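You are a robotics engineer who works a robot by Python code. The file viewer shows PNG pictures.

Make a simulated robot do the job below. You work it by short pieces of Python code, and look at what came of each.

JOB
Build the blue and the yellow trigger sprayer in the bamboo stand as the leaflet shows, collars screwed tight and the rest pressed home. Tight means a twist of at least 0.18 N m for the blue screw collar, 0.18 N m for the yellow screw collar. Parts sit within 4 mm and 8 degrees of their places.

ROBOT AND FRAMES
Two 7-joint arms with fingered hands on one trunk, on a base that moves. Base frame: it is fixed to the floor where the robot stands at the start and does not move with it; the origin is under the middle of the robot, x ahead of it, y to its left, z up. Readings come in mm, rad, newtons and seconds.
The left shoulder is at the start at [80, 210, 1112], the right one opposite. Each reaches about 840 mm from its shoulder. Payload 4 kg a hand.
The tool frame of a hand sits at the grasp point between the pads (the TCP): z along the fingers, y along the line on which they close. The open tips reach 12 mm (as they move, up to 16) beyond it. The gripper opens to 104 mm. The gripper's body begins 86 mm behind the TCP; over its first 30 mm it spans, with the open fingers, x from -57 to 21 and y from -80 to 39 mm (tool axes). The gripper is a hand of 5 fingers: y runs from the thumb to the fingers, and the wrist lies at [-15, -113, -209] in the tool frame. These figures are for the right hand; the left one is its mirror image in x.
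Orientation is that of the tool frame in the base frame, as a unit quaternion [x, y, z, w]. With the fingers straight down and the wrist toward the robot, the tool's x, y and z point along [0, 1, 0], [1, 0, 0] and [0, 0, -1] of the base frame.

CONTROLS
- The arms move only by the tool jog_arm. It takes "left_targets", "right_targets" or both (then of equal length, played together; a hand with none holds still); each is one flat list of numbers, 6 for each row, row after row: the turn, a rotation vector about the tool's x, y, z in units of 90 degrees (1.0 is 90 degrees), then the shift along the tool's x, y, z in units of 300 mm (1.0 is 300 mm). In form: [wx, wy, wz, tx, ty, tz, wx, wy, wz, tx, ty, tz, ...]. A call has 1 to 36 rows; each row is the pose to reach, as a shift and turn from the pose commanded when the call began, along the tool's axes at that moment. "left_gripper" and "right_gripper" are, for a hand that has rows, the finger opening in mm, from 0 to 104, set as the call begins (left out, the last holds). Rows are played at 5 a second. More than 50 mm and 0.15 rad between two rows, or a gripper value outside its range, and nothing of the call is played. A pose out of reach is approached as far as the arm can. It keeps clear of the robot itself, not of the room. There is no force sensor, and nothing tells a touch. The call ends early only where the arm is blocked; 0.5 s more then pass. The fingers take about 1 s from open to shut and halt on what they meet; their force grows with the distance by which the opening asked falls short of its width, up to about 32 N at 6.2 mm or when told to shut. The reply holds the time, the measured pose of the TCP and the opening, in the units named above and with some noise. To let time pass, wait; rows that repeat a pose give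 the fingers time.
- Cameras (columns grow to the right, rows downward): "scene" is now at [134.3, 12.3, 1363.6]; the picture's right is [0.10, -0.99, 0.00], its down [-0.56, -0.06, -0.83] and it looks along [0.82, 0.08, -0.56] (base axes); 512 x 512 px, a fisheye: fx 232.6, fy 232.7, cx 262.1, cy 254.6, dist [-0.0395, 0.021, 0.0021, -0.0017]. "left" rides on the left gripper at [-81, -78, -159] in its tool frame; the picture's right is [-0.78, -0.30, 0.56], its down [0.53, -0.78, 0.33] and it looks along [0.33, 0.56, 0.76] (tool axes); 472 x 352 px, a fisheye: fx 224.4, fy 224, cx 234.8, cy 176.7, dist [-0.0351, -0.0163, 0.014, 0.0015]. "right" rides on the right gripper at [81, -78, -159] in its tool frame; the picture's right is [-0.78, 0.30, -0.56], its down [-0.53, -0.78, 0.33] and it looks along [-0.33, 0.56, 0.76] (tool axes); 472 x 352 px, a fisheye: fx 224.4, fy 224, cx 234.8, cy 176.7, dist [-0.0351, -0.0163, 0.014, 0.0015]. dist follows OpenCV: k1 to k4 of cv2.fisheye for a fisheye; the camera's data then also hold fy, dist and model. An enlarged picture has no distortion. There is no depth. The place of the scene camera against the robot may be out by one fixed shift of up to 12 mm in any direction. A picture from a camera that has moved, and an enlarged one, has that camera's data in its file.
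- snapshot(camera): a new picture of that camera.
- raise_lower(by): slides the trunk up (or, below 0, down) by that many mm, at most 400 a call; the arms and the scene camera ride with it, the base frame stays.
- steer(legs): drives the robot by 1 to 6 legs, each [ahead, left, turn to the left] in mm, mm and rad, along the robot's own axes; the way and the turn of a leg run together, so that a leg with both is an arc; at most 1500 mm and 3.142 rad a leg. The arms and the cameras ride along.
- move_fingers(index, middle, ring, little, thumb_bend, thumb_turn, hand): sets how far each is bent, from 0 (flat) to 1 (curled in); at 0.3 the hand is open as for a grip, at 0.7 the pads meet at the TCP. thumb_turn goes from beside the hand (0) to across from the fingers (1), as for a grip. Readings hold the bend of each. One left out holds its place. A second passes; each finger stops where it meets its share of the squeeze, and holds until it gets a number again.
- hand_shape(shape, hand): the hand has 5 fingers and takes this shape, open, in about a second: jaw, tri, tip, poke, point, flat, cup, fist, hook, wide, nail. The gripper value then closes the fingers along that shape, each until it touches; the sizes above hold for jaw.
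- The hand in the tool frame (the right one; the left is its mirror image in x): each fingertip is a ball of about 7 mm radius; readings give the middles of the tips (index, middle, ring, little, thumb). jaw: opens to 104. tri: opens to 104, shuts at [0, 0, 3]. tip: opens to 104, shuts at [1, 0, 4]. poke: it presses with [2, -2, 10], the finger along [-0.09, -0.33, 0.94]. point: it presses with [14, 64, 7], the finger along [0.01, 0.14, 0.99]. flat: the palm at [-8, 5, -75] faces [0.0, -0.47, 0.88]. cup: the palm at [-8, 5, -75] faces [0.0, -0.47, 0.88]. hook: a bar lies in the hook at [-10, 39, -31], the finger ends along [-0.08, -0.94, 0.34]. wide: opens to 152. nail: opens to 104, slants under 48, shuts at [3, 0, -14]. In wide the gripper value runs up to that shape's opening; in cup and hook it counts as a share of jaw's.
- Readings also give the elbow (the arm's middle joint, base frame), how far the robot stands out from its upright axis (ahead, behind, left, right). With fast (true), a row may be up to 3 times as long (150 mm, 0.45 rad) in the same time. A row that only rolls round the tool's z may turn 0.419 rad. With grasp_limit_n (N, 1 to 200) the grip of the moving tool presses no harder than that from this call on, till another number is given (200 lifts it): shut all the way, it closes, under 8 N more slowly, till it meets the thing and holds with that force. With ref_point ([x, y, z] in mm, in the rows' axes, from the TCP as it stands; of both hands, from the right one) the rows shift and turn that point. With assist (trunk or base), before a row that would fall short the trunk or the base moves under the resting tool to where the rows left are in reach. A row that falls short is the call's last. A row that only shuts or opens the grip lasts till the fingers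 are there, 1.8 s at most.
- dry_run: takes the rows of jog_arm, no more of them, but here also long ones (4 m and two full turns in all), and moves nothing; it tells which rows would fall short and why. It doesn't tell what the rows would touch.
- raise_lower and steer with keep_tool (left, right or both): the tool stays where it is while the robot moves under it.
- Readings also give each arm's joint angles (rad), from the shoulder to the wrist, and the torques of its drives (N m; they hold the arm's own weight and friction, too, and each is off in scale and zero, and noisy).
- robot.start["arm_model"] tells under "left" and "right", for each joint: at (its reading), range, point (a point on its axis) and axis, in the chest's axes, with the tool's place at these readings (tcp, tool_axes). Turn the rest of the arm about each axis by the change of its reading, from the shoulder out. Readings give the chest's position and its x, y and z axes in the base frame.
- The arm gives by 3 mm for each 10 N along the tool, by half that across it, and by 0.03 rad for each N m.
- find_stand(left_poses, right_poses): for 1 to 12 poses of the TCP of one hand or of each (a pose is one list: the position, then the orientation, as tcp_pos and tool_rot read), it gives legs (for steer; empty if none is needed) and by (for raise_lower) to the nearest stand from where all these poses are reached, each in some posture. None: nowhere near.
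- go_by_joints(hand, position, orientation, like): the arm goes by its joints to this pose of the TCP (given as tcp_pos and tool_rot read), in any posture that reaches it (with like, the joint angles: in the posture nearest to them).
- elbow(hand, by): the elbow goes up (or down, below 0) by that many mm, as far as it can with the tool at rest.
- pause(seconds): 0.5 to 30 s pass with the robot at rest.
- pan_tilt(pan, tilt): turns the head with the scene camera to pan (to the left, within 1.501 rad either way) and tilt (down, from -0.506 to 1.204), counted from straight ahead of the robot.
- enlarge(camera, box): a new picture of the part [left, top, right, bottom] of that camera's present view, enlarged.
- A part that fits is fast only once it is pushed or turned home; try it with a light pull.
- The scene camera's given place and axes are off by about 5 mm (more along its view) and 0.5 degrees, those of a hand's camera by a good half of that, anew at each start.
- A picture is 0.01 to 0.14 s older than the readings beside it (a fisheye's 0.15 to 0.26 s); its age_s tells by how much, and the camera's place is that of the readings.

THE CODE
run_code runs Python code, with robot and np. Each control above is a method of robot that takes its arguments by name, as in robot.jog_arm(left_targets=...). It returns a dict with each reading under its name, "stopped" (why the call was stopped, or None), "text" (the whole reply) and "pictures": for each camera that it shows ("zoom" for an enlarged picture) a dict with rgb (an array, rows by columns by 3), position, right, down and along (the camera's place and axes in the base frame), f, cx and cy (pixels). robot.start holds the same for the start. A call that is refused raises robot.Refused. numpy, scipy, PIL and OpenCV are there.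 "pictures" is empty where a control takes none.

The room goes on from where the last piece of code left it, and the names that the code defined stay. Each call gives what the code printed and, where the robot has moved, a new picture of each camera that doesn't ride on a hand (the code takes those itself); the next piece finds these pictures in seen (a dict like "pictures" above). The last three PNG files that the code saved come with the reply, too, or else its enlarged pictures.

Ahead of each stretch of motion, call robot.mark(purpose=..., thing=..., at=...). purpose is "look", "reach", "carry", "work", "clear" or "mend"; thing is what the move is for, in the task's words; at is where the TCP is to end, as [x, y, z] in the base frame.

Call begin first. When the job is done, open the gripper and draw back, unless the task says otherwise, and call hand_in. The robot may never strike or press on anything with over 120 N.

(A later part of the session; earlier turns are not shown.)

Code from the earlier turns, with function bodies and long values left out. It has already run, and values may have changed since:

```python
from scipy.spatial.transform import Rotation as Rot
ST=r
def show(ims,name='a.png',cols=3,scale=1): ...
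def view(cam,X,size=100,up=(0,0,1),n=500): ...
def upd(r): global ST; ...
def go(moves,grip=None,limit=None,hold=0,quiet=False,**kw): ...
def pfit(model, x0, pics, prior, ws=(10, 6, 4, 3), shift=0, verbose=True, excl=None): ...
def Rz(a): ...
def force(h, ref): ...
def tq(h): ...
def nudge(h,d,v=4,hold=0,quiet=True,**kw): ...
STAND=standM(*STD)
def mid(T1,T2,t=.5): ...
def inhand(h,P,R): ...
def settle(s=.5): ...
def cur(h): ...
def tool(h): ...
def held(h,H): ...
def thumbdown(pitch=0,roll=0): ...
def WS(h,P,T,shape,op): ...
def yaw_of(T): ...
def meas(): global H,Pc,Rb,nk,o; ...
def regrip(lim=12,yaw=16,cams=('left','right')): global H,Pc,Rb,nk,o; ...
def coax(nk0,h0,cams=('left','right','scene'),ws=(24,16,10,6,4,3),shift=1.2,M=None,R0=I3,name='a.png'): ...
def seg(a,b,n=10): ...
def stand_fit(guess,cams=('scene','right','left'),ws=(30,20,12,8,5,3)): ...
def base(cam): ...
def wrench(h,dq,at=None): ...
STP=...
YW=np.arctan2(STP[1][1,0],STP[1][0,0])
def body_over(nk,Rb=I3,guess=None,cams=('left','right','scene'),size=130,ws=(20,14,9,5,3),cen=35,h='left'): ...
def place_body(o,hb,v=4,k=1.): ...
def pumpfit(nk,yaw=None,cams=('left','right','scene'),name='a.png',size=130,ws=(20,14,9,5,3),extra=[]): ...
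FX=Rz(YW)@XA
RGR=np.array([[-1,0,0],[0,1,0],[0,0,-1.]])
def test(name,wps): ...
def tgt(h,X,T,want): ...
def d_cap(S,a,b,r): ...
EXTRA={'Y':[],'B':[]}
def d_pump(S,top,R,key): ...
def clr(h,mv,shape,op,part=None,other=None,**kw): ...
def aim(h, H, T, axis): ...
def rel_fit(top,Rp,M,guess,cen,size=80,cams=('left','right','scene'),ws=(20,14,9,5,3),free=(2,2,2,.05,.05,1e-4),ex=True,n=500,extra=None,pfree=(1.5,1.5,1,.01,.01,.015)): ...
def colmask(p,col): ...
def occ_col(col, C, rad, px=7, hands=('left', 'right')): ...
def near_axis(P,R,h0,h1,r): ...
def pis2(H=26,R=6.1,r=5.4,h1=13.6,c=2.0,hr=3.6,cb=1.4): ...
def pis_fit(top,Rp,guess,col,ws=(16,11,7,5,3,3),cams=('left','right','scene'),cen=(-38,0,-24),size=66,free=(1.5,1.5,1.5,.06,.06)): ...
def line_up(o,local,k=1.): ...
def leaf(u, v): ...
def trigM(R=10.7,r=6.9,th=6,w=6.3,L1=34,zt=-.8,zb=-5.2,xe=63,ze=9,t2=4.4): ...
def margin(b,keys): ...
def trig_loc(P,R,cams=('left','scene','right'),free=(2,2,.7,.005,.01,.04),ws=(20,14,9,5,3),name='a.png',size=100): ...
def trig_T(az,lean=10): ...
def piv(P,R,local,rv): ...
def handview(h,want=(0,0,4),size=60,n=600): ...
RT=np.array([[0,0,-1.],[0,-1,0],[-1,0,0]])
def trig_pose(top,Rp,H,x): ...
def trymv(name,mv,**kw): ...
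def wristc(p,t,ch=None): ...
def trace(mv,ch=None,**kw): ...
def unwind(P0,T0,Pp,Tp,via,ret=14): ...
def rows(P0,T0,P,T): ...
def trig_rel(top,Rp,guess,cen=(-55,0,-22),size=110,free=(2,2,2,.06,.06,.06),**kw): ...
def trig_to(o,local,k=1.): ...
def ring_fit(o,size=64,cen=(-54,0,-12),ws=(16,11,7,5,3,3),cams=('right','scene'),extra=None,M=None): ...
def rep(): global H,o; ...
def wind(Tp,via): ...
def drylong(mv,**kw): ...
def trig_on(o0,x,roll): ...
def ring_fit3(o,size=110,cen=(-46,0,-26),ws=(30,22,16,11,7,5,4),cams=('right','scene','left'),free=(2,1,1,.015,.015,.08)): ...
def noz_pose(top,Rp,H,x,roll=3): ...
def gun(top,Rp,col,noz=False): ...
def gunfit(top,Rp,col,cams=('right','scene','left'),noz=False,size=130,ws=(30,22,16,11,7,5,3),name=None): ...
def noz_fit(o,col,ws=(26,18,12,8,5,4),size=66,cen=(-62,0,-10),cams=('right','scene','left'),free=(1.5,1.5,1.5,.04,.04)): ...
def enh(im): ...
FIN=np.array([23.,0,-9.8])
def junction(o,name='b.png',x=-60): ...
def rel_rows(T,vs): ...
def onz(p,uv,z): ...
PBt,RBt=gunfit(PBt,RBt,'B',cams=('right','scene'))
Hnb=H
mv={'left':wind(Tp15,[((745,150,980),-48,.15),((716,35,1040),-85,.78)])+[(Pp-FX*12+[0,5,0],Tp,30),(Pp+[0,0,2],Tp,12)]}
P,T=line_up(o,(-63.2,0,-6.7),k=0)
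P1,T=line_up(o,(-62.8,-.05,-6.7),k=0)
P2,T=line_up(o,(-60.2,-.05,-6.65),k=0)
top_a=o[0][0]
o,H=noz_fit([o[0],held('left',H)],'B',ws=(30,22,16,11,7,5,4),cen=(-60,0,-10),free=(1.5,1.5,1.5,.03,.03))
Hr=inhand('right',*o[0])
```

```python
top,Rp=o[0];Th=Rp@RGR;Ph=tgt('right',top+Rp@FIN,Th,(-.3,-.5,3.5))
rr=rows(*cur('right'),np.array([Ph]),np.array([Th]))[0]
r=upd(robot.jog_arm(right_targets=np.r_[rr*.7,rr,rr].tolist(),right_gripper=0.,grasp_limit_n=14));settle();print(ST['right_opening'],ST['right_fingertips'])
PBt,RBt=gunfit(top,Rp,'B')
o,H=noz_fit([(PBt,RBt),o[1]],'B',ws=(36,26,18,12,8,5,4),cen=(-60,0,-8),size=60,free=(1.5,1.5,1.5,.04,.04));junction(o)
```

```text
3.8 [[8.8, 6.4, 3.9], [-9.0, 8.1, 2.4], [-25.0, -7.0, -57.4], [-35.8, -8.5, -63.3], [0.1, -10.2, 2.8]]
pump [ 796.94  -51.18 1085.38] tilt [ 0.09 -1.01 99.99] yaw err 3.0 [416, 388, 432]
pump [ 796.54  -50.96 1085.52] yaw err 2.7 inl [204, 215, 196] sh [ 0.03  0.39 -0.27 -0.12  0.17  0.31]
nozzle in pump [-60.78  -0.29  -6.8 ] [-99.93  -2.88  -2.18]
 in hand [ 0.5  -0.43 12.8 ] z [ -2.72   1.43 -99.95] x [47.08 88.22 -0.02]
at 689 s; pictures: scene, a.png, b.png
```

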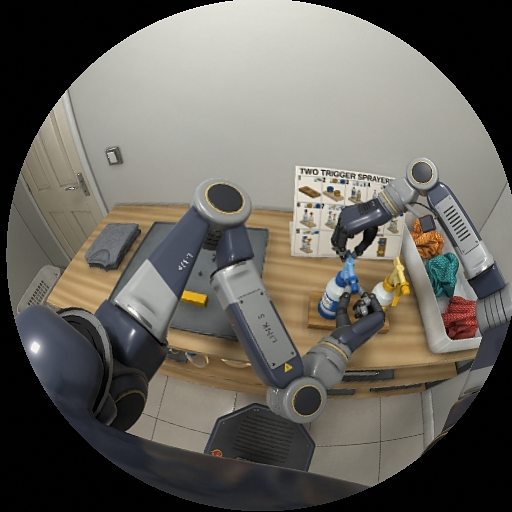

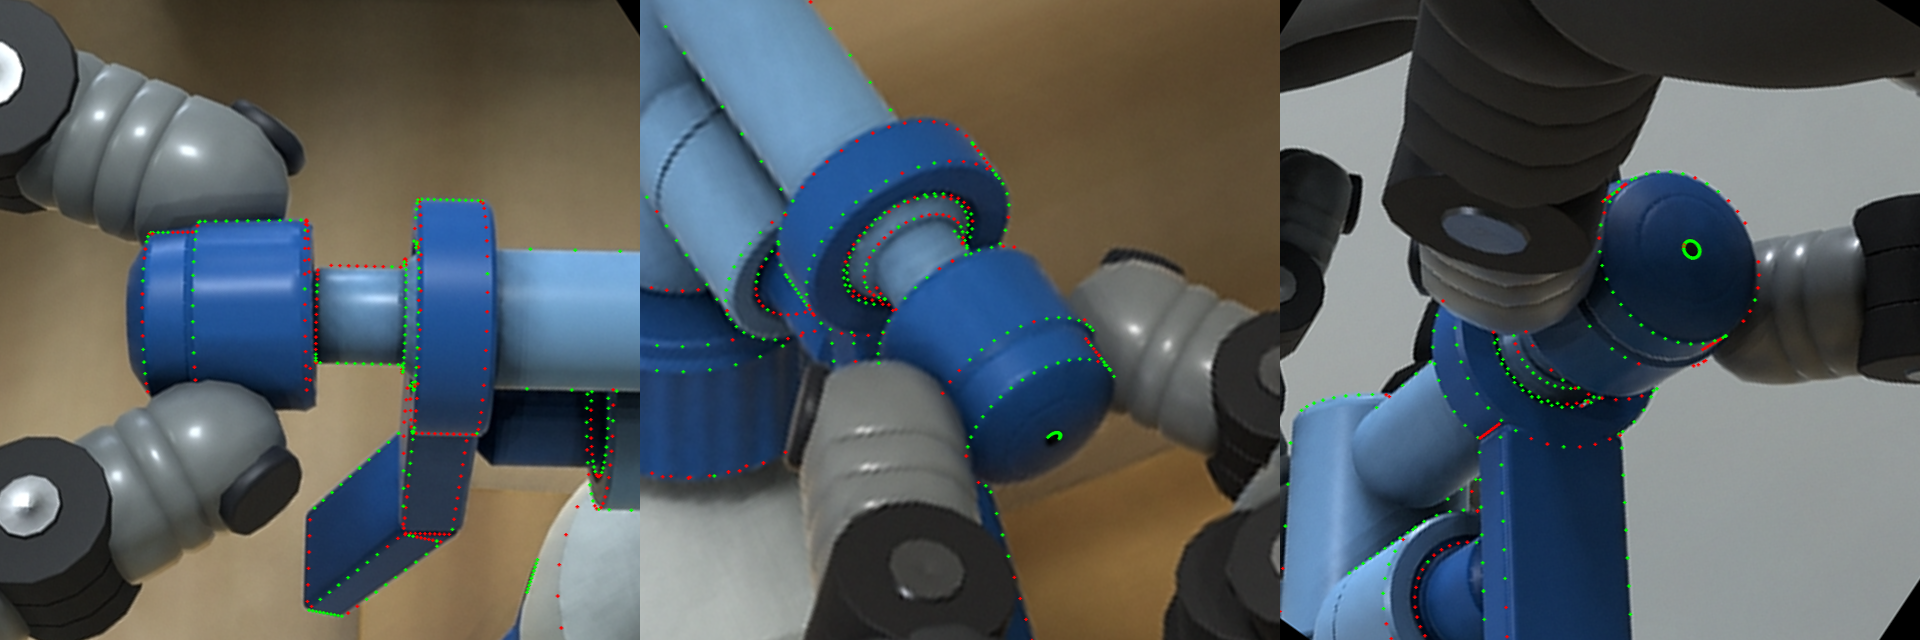

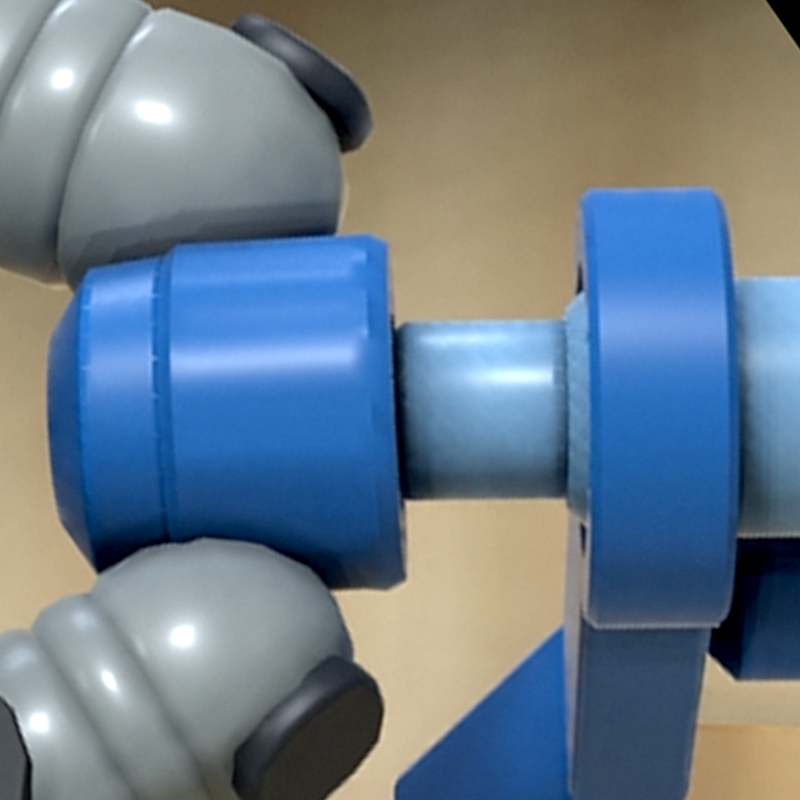

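```python
ax=o[0][1][:,0];t0=tq('left');top_a=o[0][0];P,T=cur('left');Pr,Tr=cur('right')
dl=[1.2,3,5,6.5,7.5];dr=[-.3,-1,-1.8,-2.5,-3]
r=upd(robot.jog_arm(left_targets=rel_rows(T,[ax*d+[0,.08*d,.06*d] for d in dl]),right_targets=rel_rows(Tr,[ax*d for d in dr]),left_gripper=0.,right_gripper=0.,grasp_limit_n=17));settle();print(force('left',t0))
PBt,RBt=gunfit(*o[0],'B');junction([(PBt,RBt)],x=-57)
o,H=noz_fit([(PBt,RBt),(PBt+RBt@np.array([-57.5,0,-6.7]),RBt@RT)],'B',ws=(36,26,18,12,8,5,4),cen=(-57,0,-8),size=60,free=(2,1,1,.05,.05));print(o[0][0]-top_a,ST['left_opening'],ST['left_fingertips'])
```

```text
[-0.39  0.73 -4.68]
pump [ 795.68  -52.8  1087.22] tilt [ 5.53 -0.92 99.84] yaw err 7.4 [426, 356, 351]
pump [ 795.78  -52.73 1087.54] yaw err 7.5 inl [186, 160, 77] sh [-0.07 -0.47 -0.54 -0.27  0.26  1.29]
nozzle in pump [-58.18   0.61  -4.13] [-98.9  -14.76   1.22]
 in hand [10.24  5.48  7.95] z [  6.72  20.99 -97.54] x [-99.71   4.88  -5.82]
[-0.76 -1.77  2.02] 0.5 [[-2.2, 4.6, 4.6], [8.8, -3.7, -48.0], [25.7, -7.3, -56.0], [35.9, -8.5, -62.1], [-0.5, -11.0, 2.3]]
at 691 s; pictures: scene, b.png, a.png
```

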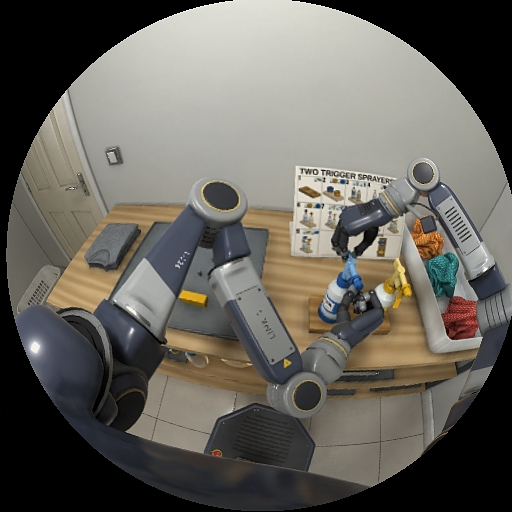

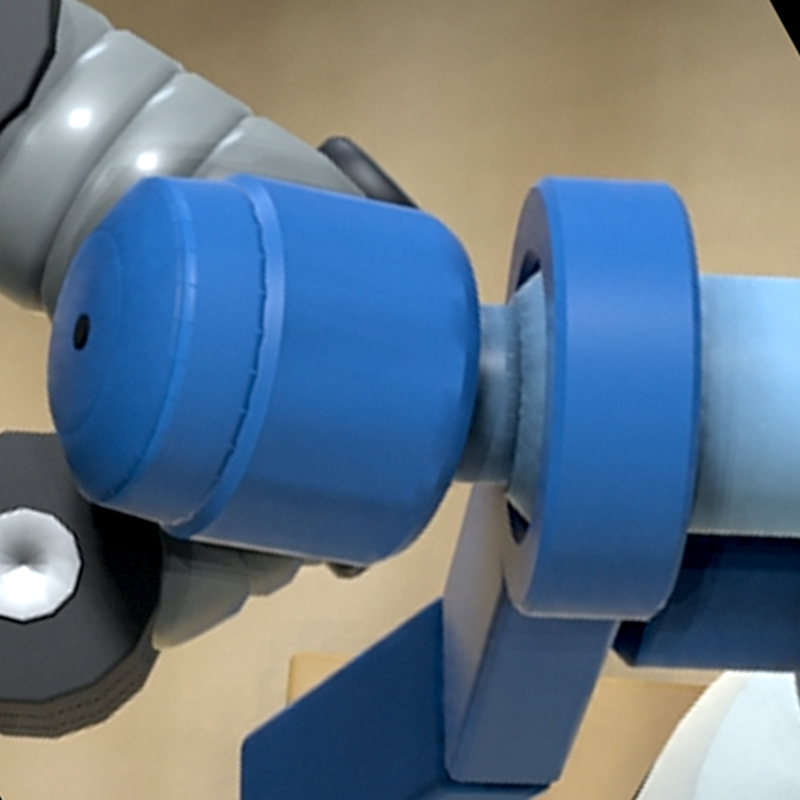

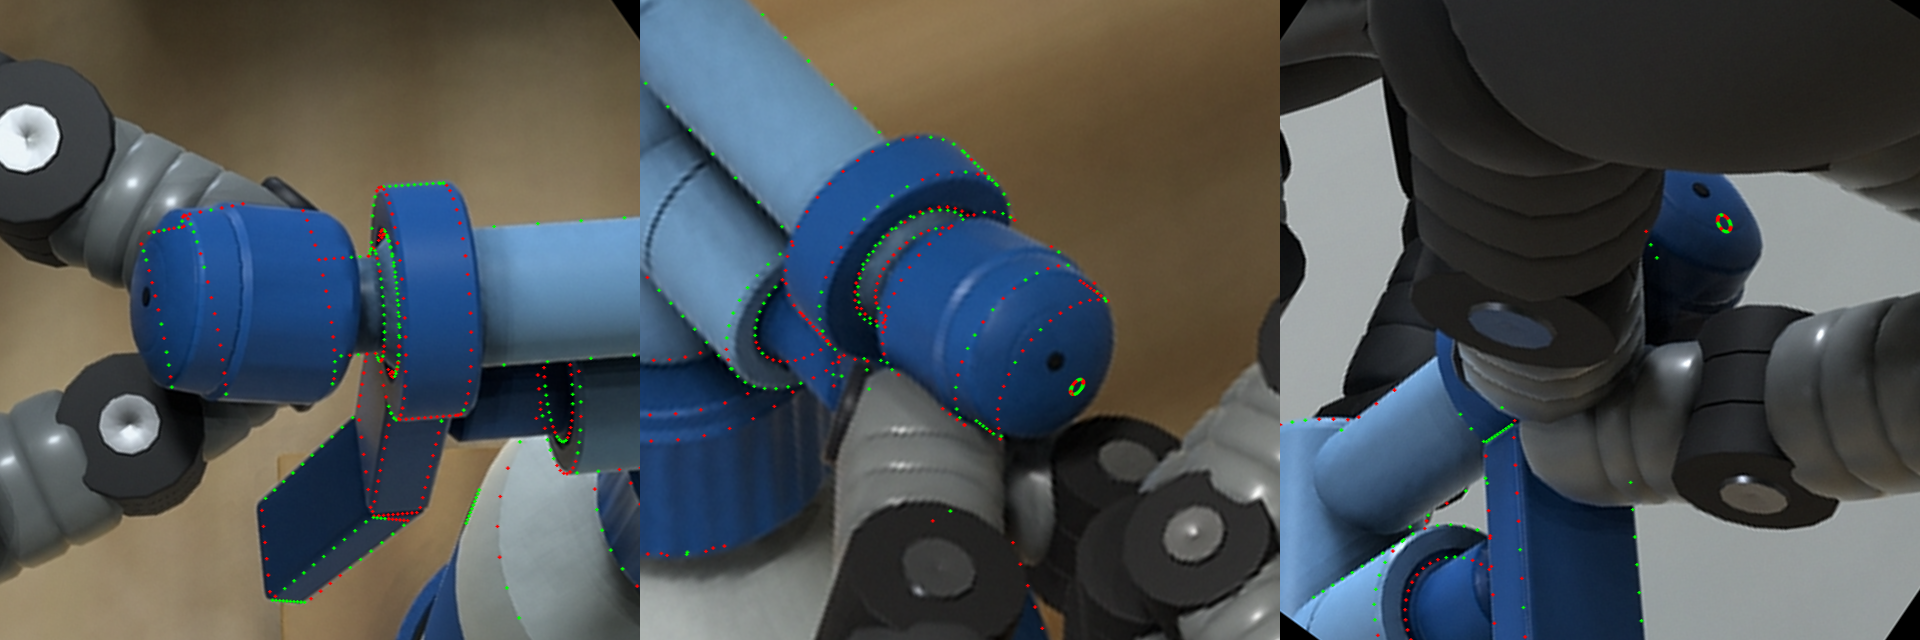

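```python
pcs=[view('scene',[785,-90,960],330,n=800),view('left',PBt+[-30,0,-30],170,n=800)]
show([p['rgb'] for p in pcs],'b.png',2)
print(STP);st=stand_fit(STP) if False else None
print(ST['right_fingertips'],ST['right_tcp_pos'])
```

```text
(array([796.4 , -49.86, 887.18]), array([[ 0.99,  0.12, -0.  ],
       [-0.12,  0.99, -0.  ],
       [ 0.  ,  0.  ,  1.  ]]))
[[7.8, 6.3, 3.6], [-8.3, 7.4, 2.3], [-25.0, -3.9, -65.7], [-36.8, -5.0, -71.5], [-1.0, -10.8, 3.2]] [818.0, -49.5, 1080.0]
at 691 s; pictures: b.png
```

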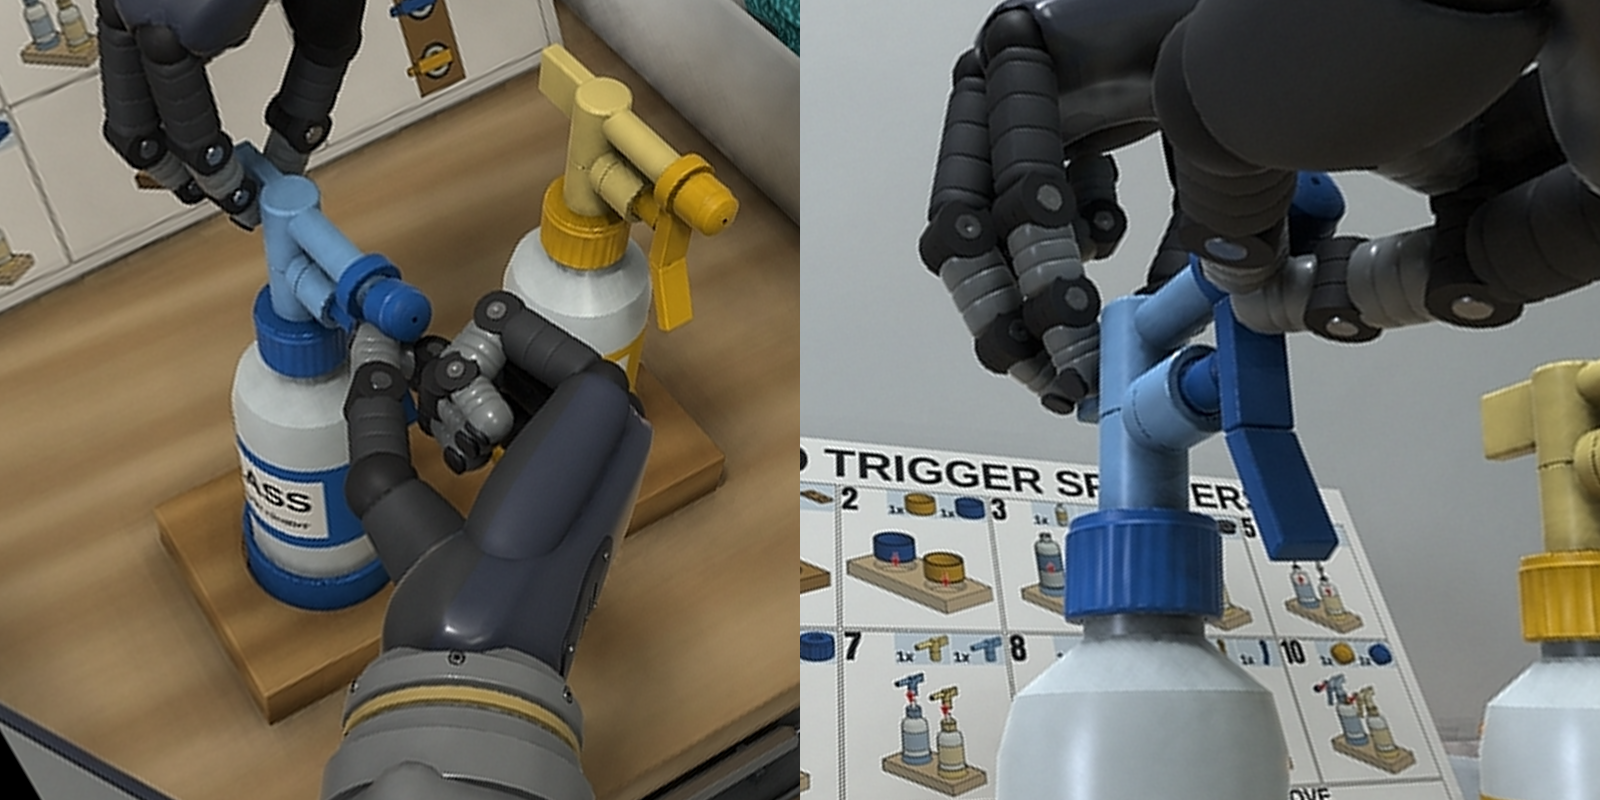

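```python
robot.mark(purpose='mend',thing='blue nozzle',at=[726,-46,1070])
nudge('left',[-1,0,-8],v=3);settle()
PBt,RBt=gunfit(PBt,RBt,'B');junction([(PBt,RBt)],x=-57)
st=stand_fit(STP);show(pfit.ims,'c.png',3)
o,H=noz_fit([(PBt,RBt),(PBt+RBt@np.array([-56,0,-6.5]),RBt@Rot.from_rotvec([0,.1,0]).as_matrix()@RT)],'B',ws=(36,26,18,12,8,5,4),cen=(-57,0,-8),size=60,free=(2,1,1,.1,.1))
```

```text
left moved [-0.47  0.03 -6.93] dF [ 0.71 -1.12  5.02] t 692.5
pump [ 793.49  -52.37 1087.22] tilt [ 8.2  -0.15 99.66] yaw err 8.2 [400, 372, 317]
loc [777.52 -50.92 887.17] sd [0.34 0.29 0.24] zaxis [ -0.   0. 100.] xaxis [99.97 -2.51  0.  ] inl [121, 93, 176] sh [-0.24 -0.08 -0.26 -0.27  0.7   0.11]
pump [ 793.2   -52.29 1087.57] yaw err 8.3 inl [269, 225, 35] sh [-0.62 -0.47 -0.29 -0.18 -0.08  1.72]
nozzle in pump [-57.71  -0.2   -6.71] [-93.54  -1.65  35.32]
 in hand [16.17  6.64  6.02] z [ 42.43   7.04 -90.28] x [-90.46   7.87 -41.9 ]
at 693 s; pictures: scene, b.png, c.png, a.png
```

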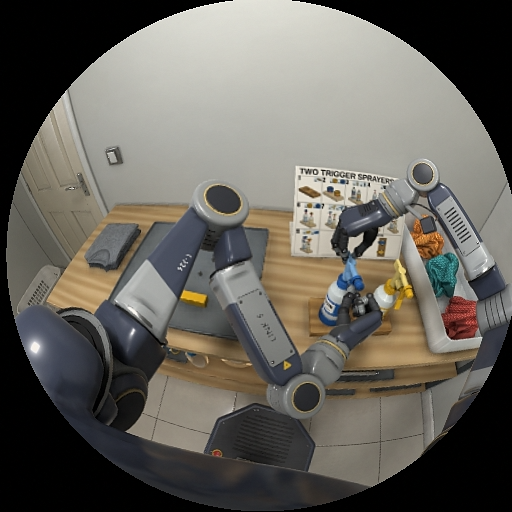

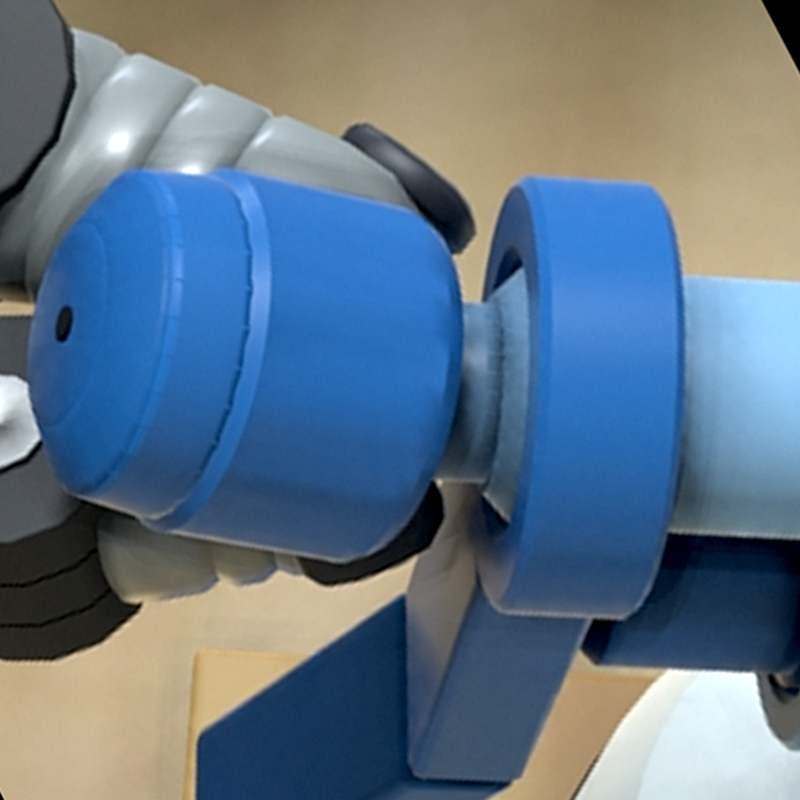

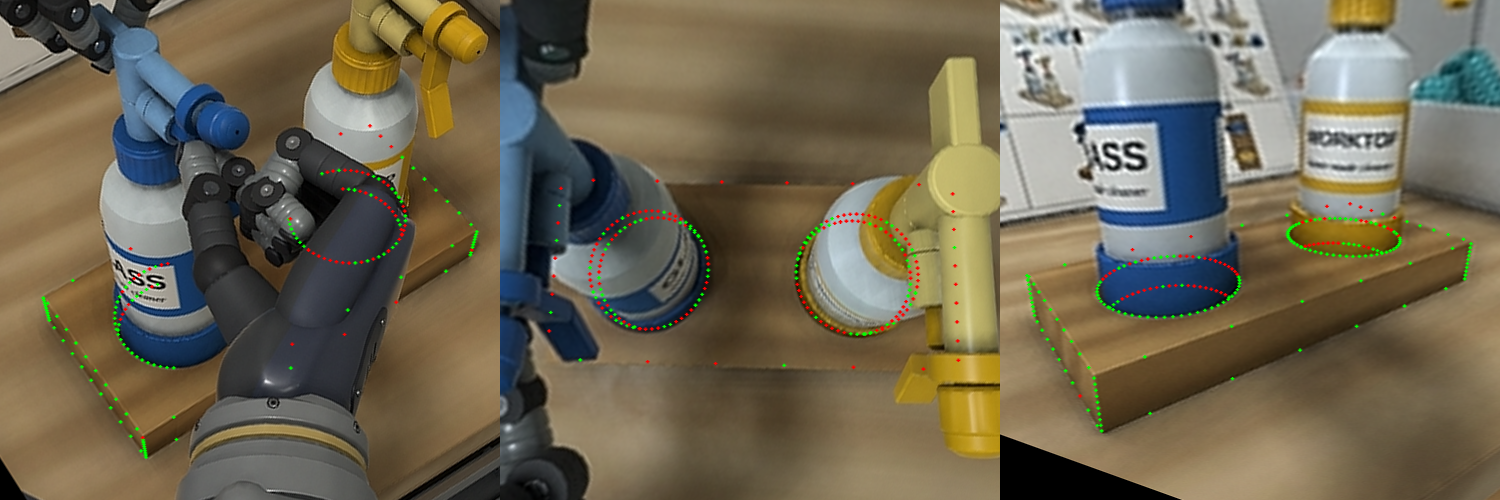

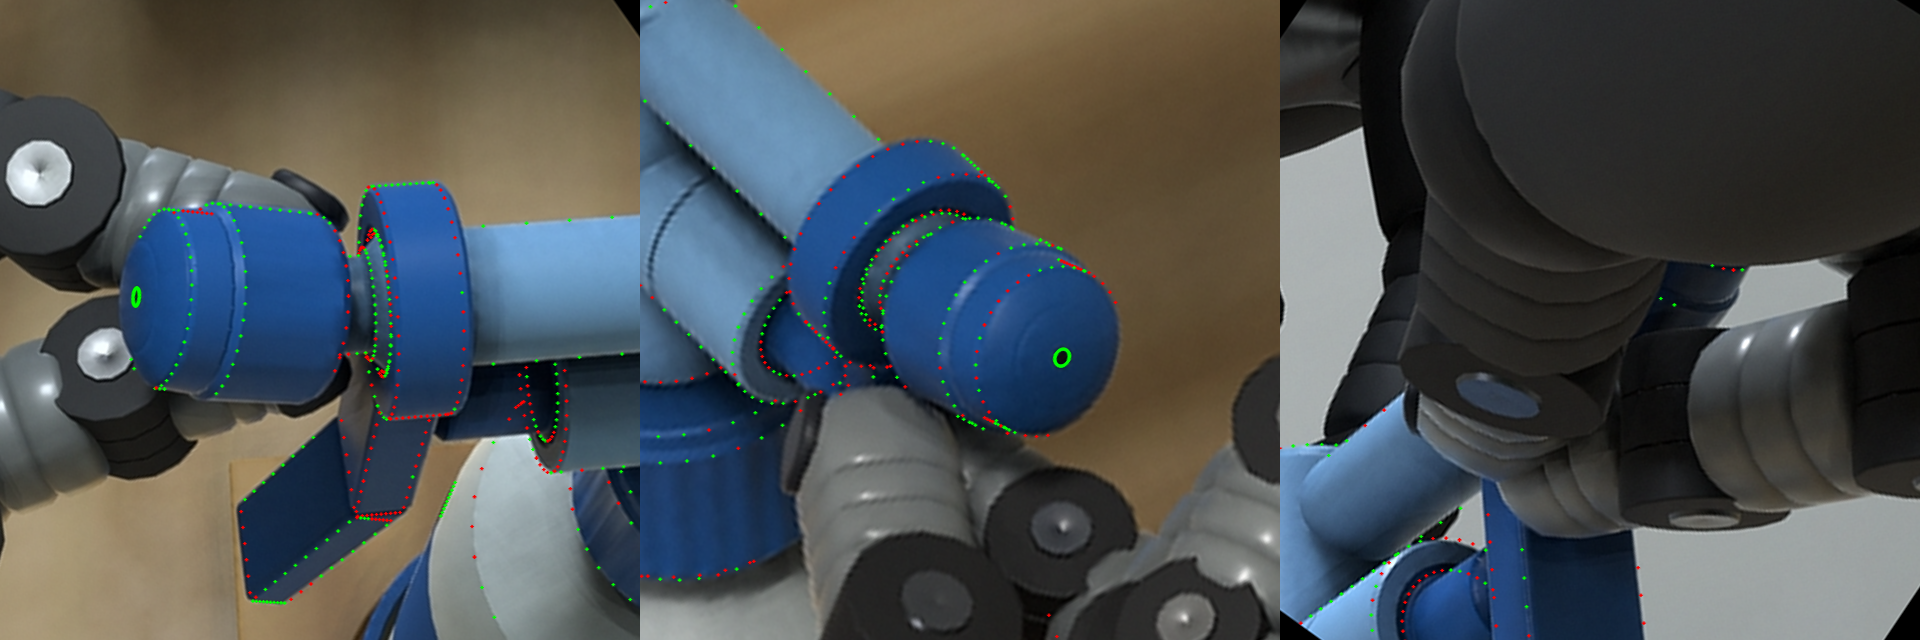

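```python
for k,v in list(globals().items()):
    try:
        if isinstance(v,tuple) and len(v)==2 and np.shape(v[0])==(3,) and np.shape(v[1])==(3,3) and abs(v[0][2]-887)<6: print(k,v[0],np.degrees(np.arctan2(v[1][1,0],v[1][0,0])))
        elif isinstance(v,np.ndarray) and v.ndim==1 and 2<=v.size<=8 and 740<v[0]<840 and -220<v[1]<0 and (v.size==2 or v[2]<1040): print(k,v)
    except Exception as e: pass
for m in STAND: print(type(m).__name__,{k:(np.round(v,1).tolist() if isinstance(v,np.ndarray) and v.size<60 else v) for k,v in m.__dict__.items()})
print(robot.start['pictures'].keys() if 'pictures' in robot.start else None)
```

```text
S1 [797.52 -50.67 887.05] -6.697007280423432
Pc [ 792.37  -53.95 1034.77]
STP [796.4  -49.86 887.18] -6.8934804397900935
home [805.57 -38.71 911.47]
p1 [801.47 -40.88 931.96]
p2 [801.47 -40.88 908.96]
hole [ 796.74 -161.94  891.06]
bot [ 802.21  -39.82 1018.97]
YB [ 987.43 -135.5   890.87] 90.54674021879488
foot [798.43 -39.69 919.07]
cupY [ 796.12 -162.51  906.09]
cupB [802.22 -38.95 906.32]
tip [ 795.19 -169.57 1030.81]
nk [ 796.1   -49.76 1025.5 ]
pl_ [ 794.32  -55.53 1025.95]
nY [ 781.07 -175.35 1025.89]
nB [ 795.7   -49.72 1025.82]
HY [ 795.23 -165.01  964.35]
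HB [799.4  -48.86 963.58]
bY [ 793.52 -162.15 1027.56]
REST [793.74 -54.3    0.  ]
STP0 [804.16 -41.2  887.07] -3.390271168783344
bB [ 795.46  -50.23 1027.36]
st [777.52 -50.92 887.17] -1.4394315686196604
Hole {'o': [0.0, 0.0, 0.0], 'r': np.float64(35.843181314970636), 'd': np.float64(18.90153021946205)}
Hole {'o': [0.0, -124.1, 0.0], 'r': np.float64(35.843181314970636), 'd': np.float64(18.90153021946205)}
Block {'p': [[-54.7, 0.0], [54.7, 0.0], [54.7, -27.1], [-54.7, -27.1]], 'y': (np.float64(-181.65764283932532), np.float64(57.557975063857995)), 'skip': (), 'holes': [<Hole object at 0x7fc079096870>, <Hole object at 0x7fc079076810>]}
dict_keys(['scene', 'right', 'left'])
at 693 s; pictures: none, as the robot has not moved
```

```python
YT=np.radians(-3.6);Rt=Rz(YT);fx=Rt[:,0]
Tpush=Rz(YT-YW)@thumbdown(55,0)
face_now=st[0]+st[1]@np.array([-54.7,-62,-10.5]);face_end=np.array([796.,-51,887.2])+Rt@np.array([-54.7,-62,-10.5]);print(face_now,face_end)
off=Tpush@np.array([0,0,2.5])+fx*7.
Ps=face_now-off-fx*12;Pe=face_end-off;print(Ps,Pe)
P,T=cur('left')
mv={'left':[(P-FX*26+[0,0,-8],mid(T,Tpush,.15),14),(np.array([682,-80,975.]),mid(T,Tpush,.7)),(Ps+[-4,0,25],Tpush,24),(Ps,Tpush,12)]}
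drylong(mv,blend=16);clr('left',mv,'tri',84,other=('tri',4),blend=16)
test('push',[(P-FX*26+[0,0,-8],mid(T,Tpush,.15)),(np.array([682,-80,975.]),mid(T,Tpush,.7)),(Ps,Tpush),(Pe,Tpush)])
S=WS('left',Pe,Tpush,'tri',84)
for nm,c in(('blue',np.array([796.,-51])),('yellow',np.array([796.,-51])+Rt[:2,:2]@np.array([0,-124.1]))):
    m=S[:,2]>885;print(nm,(np.linalg.norm(S[m,:2]-c,axis=1)-S[m,3]-35).min())
```

```text
[ 721.28 -111.52  876.67] [ 737.51 -109.44  876.7 ]
[ 700.88 -110.24  878.72] [ 729.1  -108.91  878.75]
13 rows: every row is in reach
Y [57, 60, 61, 57, 49, 49, 56, 52, 45, 39, 37, 35, 35]
B [29, 35, 40, 40, 39, 44, 44, 46, 52, 48, 44, 45, 46]
hand [72, 84, 95, 103, 115, 121, 127, 132, 138, 132, 132, 134, 136]
low [971, 979, 984, 986, 988, 973, 952, 932, 913, 893, 879, 868, 863]
push every row is in reach
blue 28.42903547677612
yellow 17.220955846407577
at 693 s; pictures: scene
```

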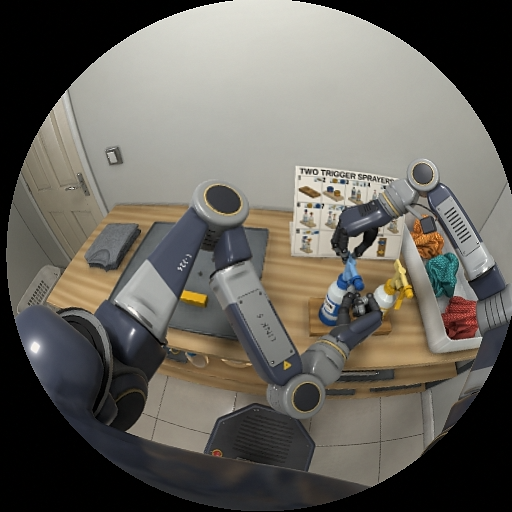

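```python
robot.mark(purpose='mend',thing='bamboo stand',at=Pe.round().tolist())
go(mv,grip={'left':84},limit=200,blend=16);settle()
st=stand_fit(st);p,T=tool('left');tp=np.array(ST['left_fingertips'])[[0,4]]@T.T+p;print('tips in stand frame',(tp-st[0])@st[1])
PBt,RBt=gunfit(PBt,RBt,'B',cams=('right','scene'));junction([(PBt,RBt)],x=-57)
```

```text
left t 696.1 rows 13 at [ 700.69 -111.77  881.22] err [-0.19 -1.53  2.5 ] rot [ 2.9  -2.37 -5.08] open 84.6
loc [777.18 -51.11 887.36] sd [0.35 0.3  0.24] zaxis [ -0.   0. 100.] xaxis [99.97 -2.24  0.  ] inl [166, 91, 93] sh [-0.41  0.07 -0.44  0.58  0.6  -0.79]
tips in stand frame [[ -74.8  -110.69   -9.78]
 [ -71.21  -12.36   -8.95]]
pump [ 792.52  -51.69 1087.53] tilt [ 7.45 -0.14 99.72] yaw err 7.4 [422, 467]
at 697 s; pictures: scene, a.png, b.png
```

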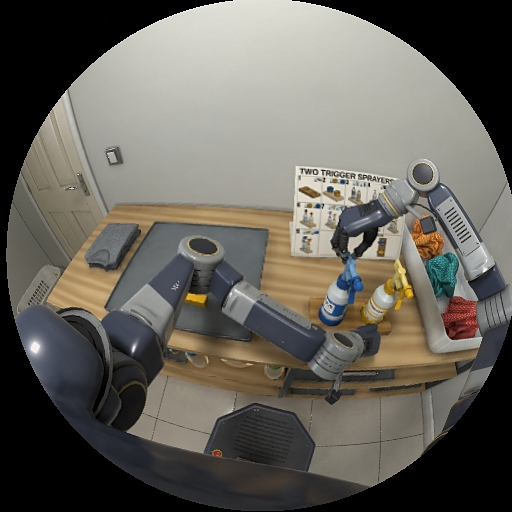

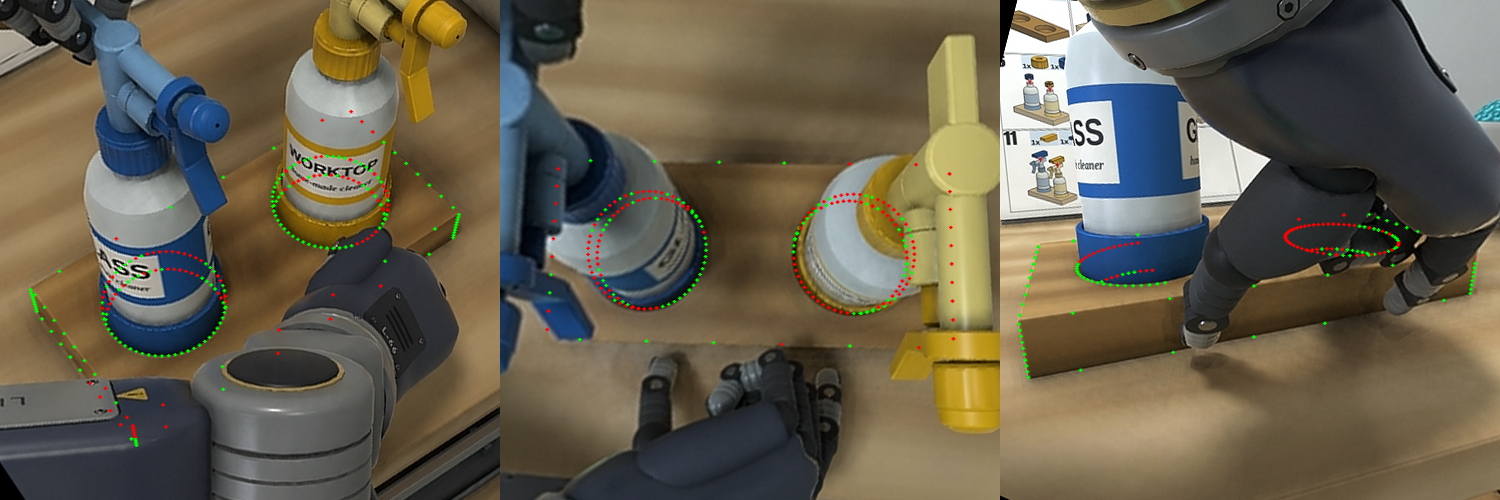

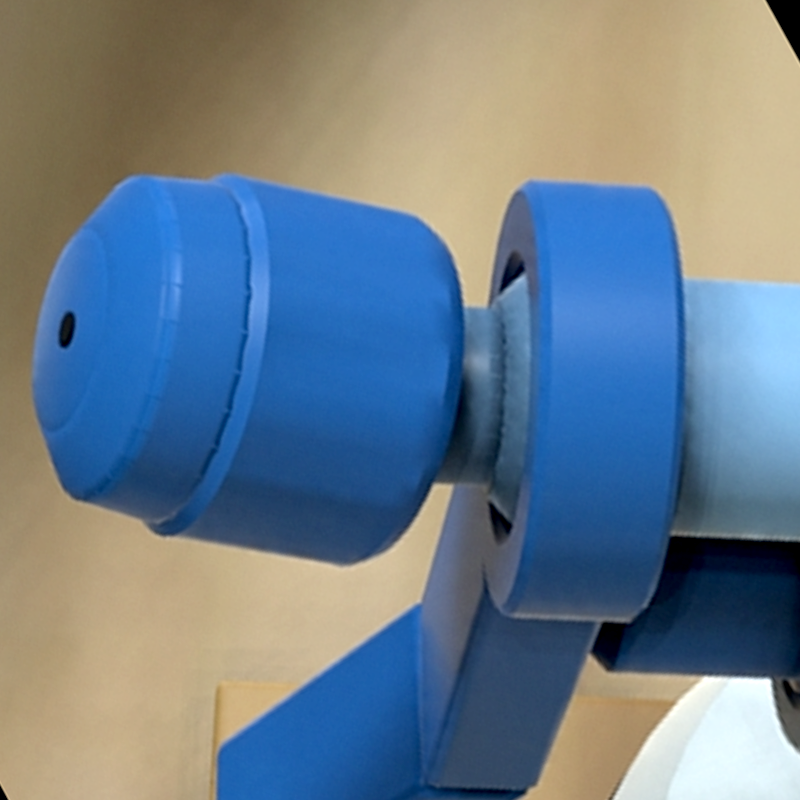

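```python
P,T=cur('left');t0=tq('left');go({'left':[(P+fx*8+[0,.5,-1],T,6),(P+fx*28+[0,2,-1],T,3.5)]},blend=2);settle();print(force('left',t0))
st=stand_fit((np.array([795.,-50.5,887.2]),Rz(np.radians(-3.4))));print('stand yaw',np.degrees(np.arctan2(st[1][1,0],st[1][0,0])))
PBt,RBt=gunfit(PBt+[2,0,-1.5],Rz(0.),'B',cams=('right','scene'),name='b.png')
```

```text
left t 698.8 rows 9 at [ 728.81 -110.8   879.04] err [ 0.31  0.6  -1.28] rot [ 2.99  0.79 -2.03] open 81.9
[-2.99  0.64 -0.73]
loc [797.01 -52.6  887.33] sd [0.37 0.31 0.24] zaxis [ -0.  -0. 100.] xaxis [99.75 -7.1   0.  ] inl [141, 108, 82] sh [-0.49  0.07 -0.23  0.8   0.41 -0.71]
stand yaw -4.072952457220728
pump [ 792.19  -51.79 1085.74] tilt [-1.74  0.57 99.98] yaw err 6.4 [398, 456]
at 699 s; pictures: scene, a.png, b.png
```

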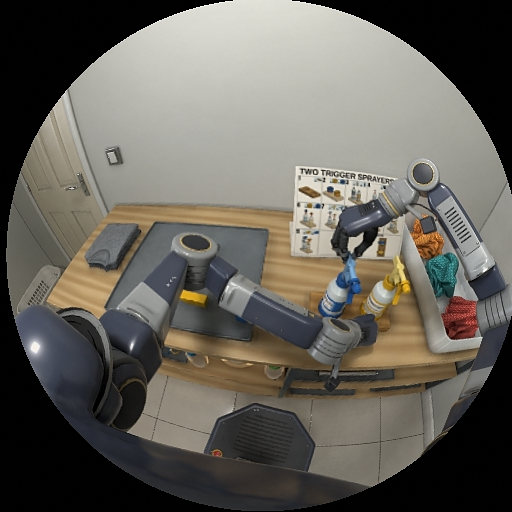

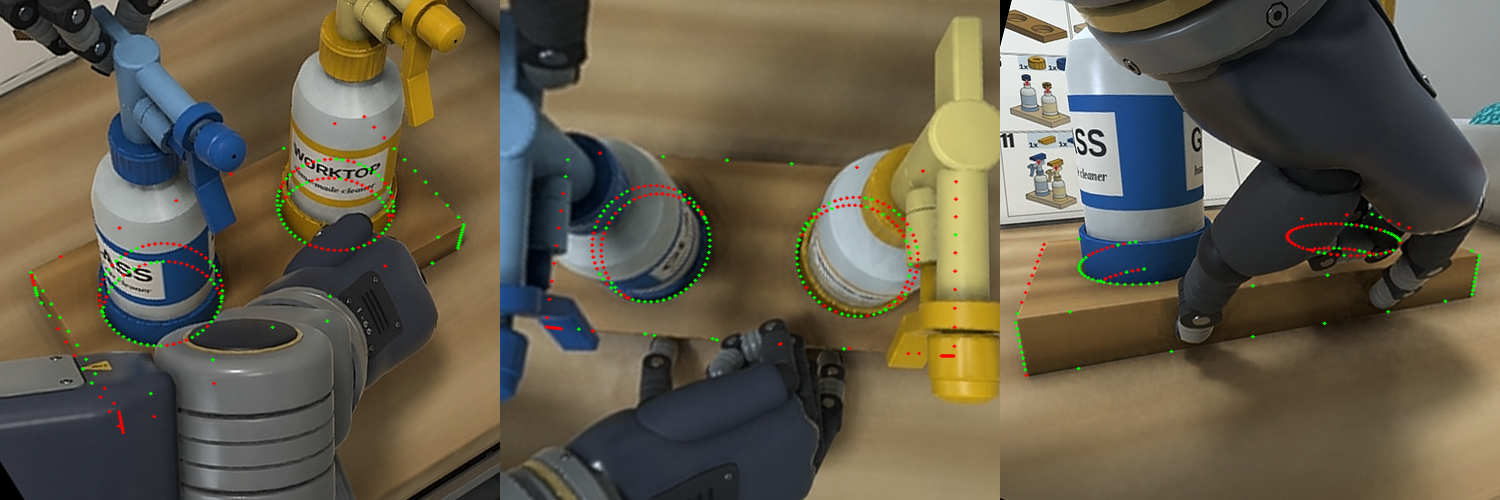

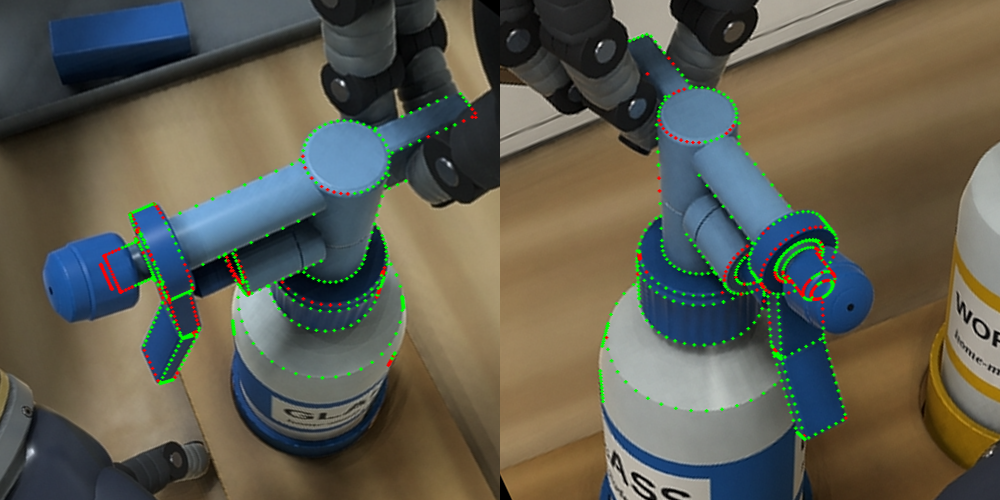

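```python
STP=st;YW=float(np.arctan2(st[1][1,0],st[1][0,0]));RS=Rz(YW);FX=RS[:,0];FY=RS[:,1];print(YW)
P,T=cur('left');Pr,Tr=cur('right')
Rb=Rz(np.arctan2(RBt[1,0],RBt[0,0]));topb=np.array([796.5,-52.4,1085.3])
Tg=Rb@Rz(-YW)@thumbdown(9,3);Pg=topb+Rb@np.array([-57.7-8.4,0,-6.7+3.1])-Tg@np.array([0,-.5,3.6]);Ppre=Pg-Rb[:,0]*30+[0,0,5];print(Pg,Ppre)
robot.mark(purpose='mend',thing='blue nozzle',at=Pg.round().tolist())
mv={'left':[(P-fx*30+[0,0,22],T,18),(np.array([684,-80,980.]),mid(T,Tg,.35)),(Ppre-Rb[:,0]*6+[0,-4,-14],mid(T,Tg,.92)),(Ppre,Tg,12)],'right':[(Pr+[4.2,-.6,0],Tr)]}
PYt,RYt=gunfit(st[0]+st[1]@np.array([0,-124.1,198.]),Rz(YW+.03),'Y',cams=('right','scene'),noz=True);PBt,RBt=topb,Rb
EXTRA['B']=EXTRA['B']+[((-60,0,-6),(-66,0,-3),9.)]
drylong(mv,blend=20);clr('left',mv,'tri',60,other=('tri',4),blend=20)
```

```text
-0.0710864306556952
[ 726.84  -52.36 1082.24] [ 696.84  -52.12 1087.24]
pump [ 786.75 -177.08 1085.39] tilt [ -0.14   0.07 100.  ] yaw err 1.3 [442, 555]
10 rows: every row is in reach
Y [22, 36, 48, 57, 61, 61, 68, 68, 70, 72]
B [30, 42, 55, 50, 46, 37, 43, 33, 31, 31]
hand [115, 124, 135, 130, 123, 119, 108, 103, 99, 97]
low [868, 879, 903, 939, 971, 997, 1005, 1008, 1010, 1011]
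at 699 s; pictures: scene, 2889_zoom.png, 2890_zoom.png
```

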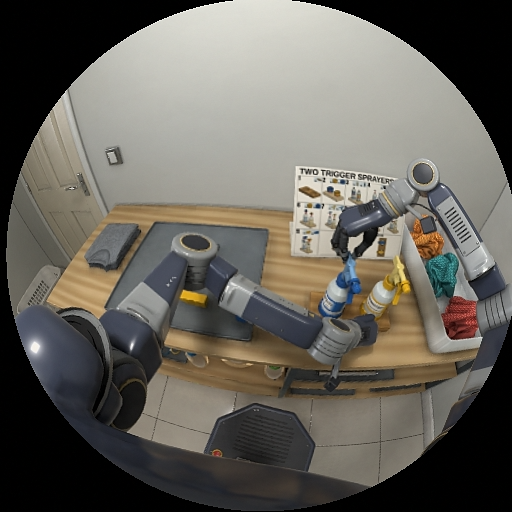

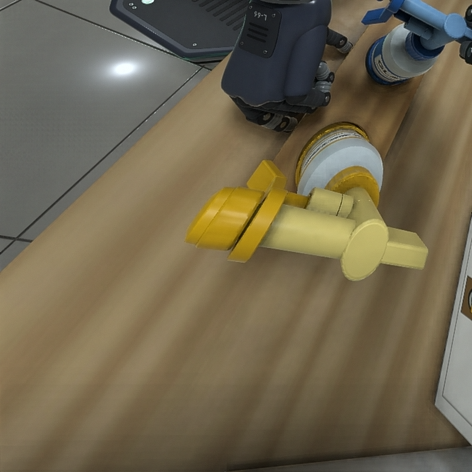

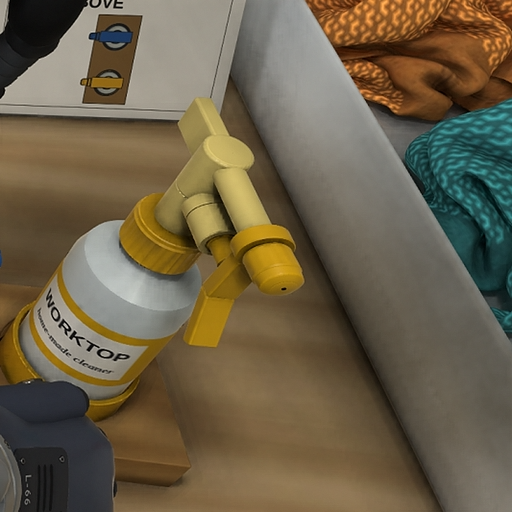

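```python
go(mv,blend=20)
upd(robot.hand_shape(shape='tri',hand='left'))
PBt,RBt=gunfit(PBt,RBt,'B')
g=(PBt+RBt@np.array([-57.7,-.2,-6.7]),RBt@Rot.from_rotvec([0,.35,0]).as_matrix()@RT)
o,H=noz_fit([(PBt,RBt),g],'B',ws=(36,26,18,12,8,5,4),cen=(-58,0,-6),size=60,free=(2,1,1,.1,.1));print(ST['right_fingertips']);Hr=inhand('right',PBt,RBt)
```

```text
left t 702.4 rows 10 at [ 697.41  -51.18 1086.96] err [ 0.56  0.94 -0.28] rot [-1.24  1.25  4.75] open 81.9
right t 702.4 rows 10 at [ 820.91  -51.04 1080.3 ] err [0.78 0.75 0.11] rot [ 0.81  1.78 -2.11] open 1.6
pump [ 797.19  -48.86 1086.06] tilt [ 0.31  1.98 99.98] yaw err -2.1 [398, 427, 444]
pump [ 797.44  -48.51 1085.68] yaw err -2.1 inl [207, 276, 231] sh [-0.57  0.01  0.02  0.62 -0.29  0.08]
nozzle in pump [-57.72  -0.09  -6.7 ] [-94.89  -2.18  31.49]
 in hand [-1.37 -8.42 43.32] z [ 16.04 -10.01 -98.2 ] x [-98.58   3.41 -16.45]
[[9.7, 8.0, 5.1], [-8.3, 7.4, 2.3], [-25.0, -3.9, -65.7], [-36.8, -5.0, -71.5], [1.4, -10.4, 2.3]]
 in hand [23.79  1.08 -5.62] z [ -0.07   2.4  -99.97] x [-99.8   -6.39  -0.08]
at 703 s; pictures: scene, a.png
```

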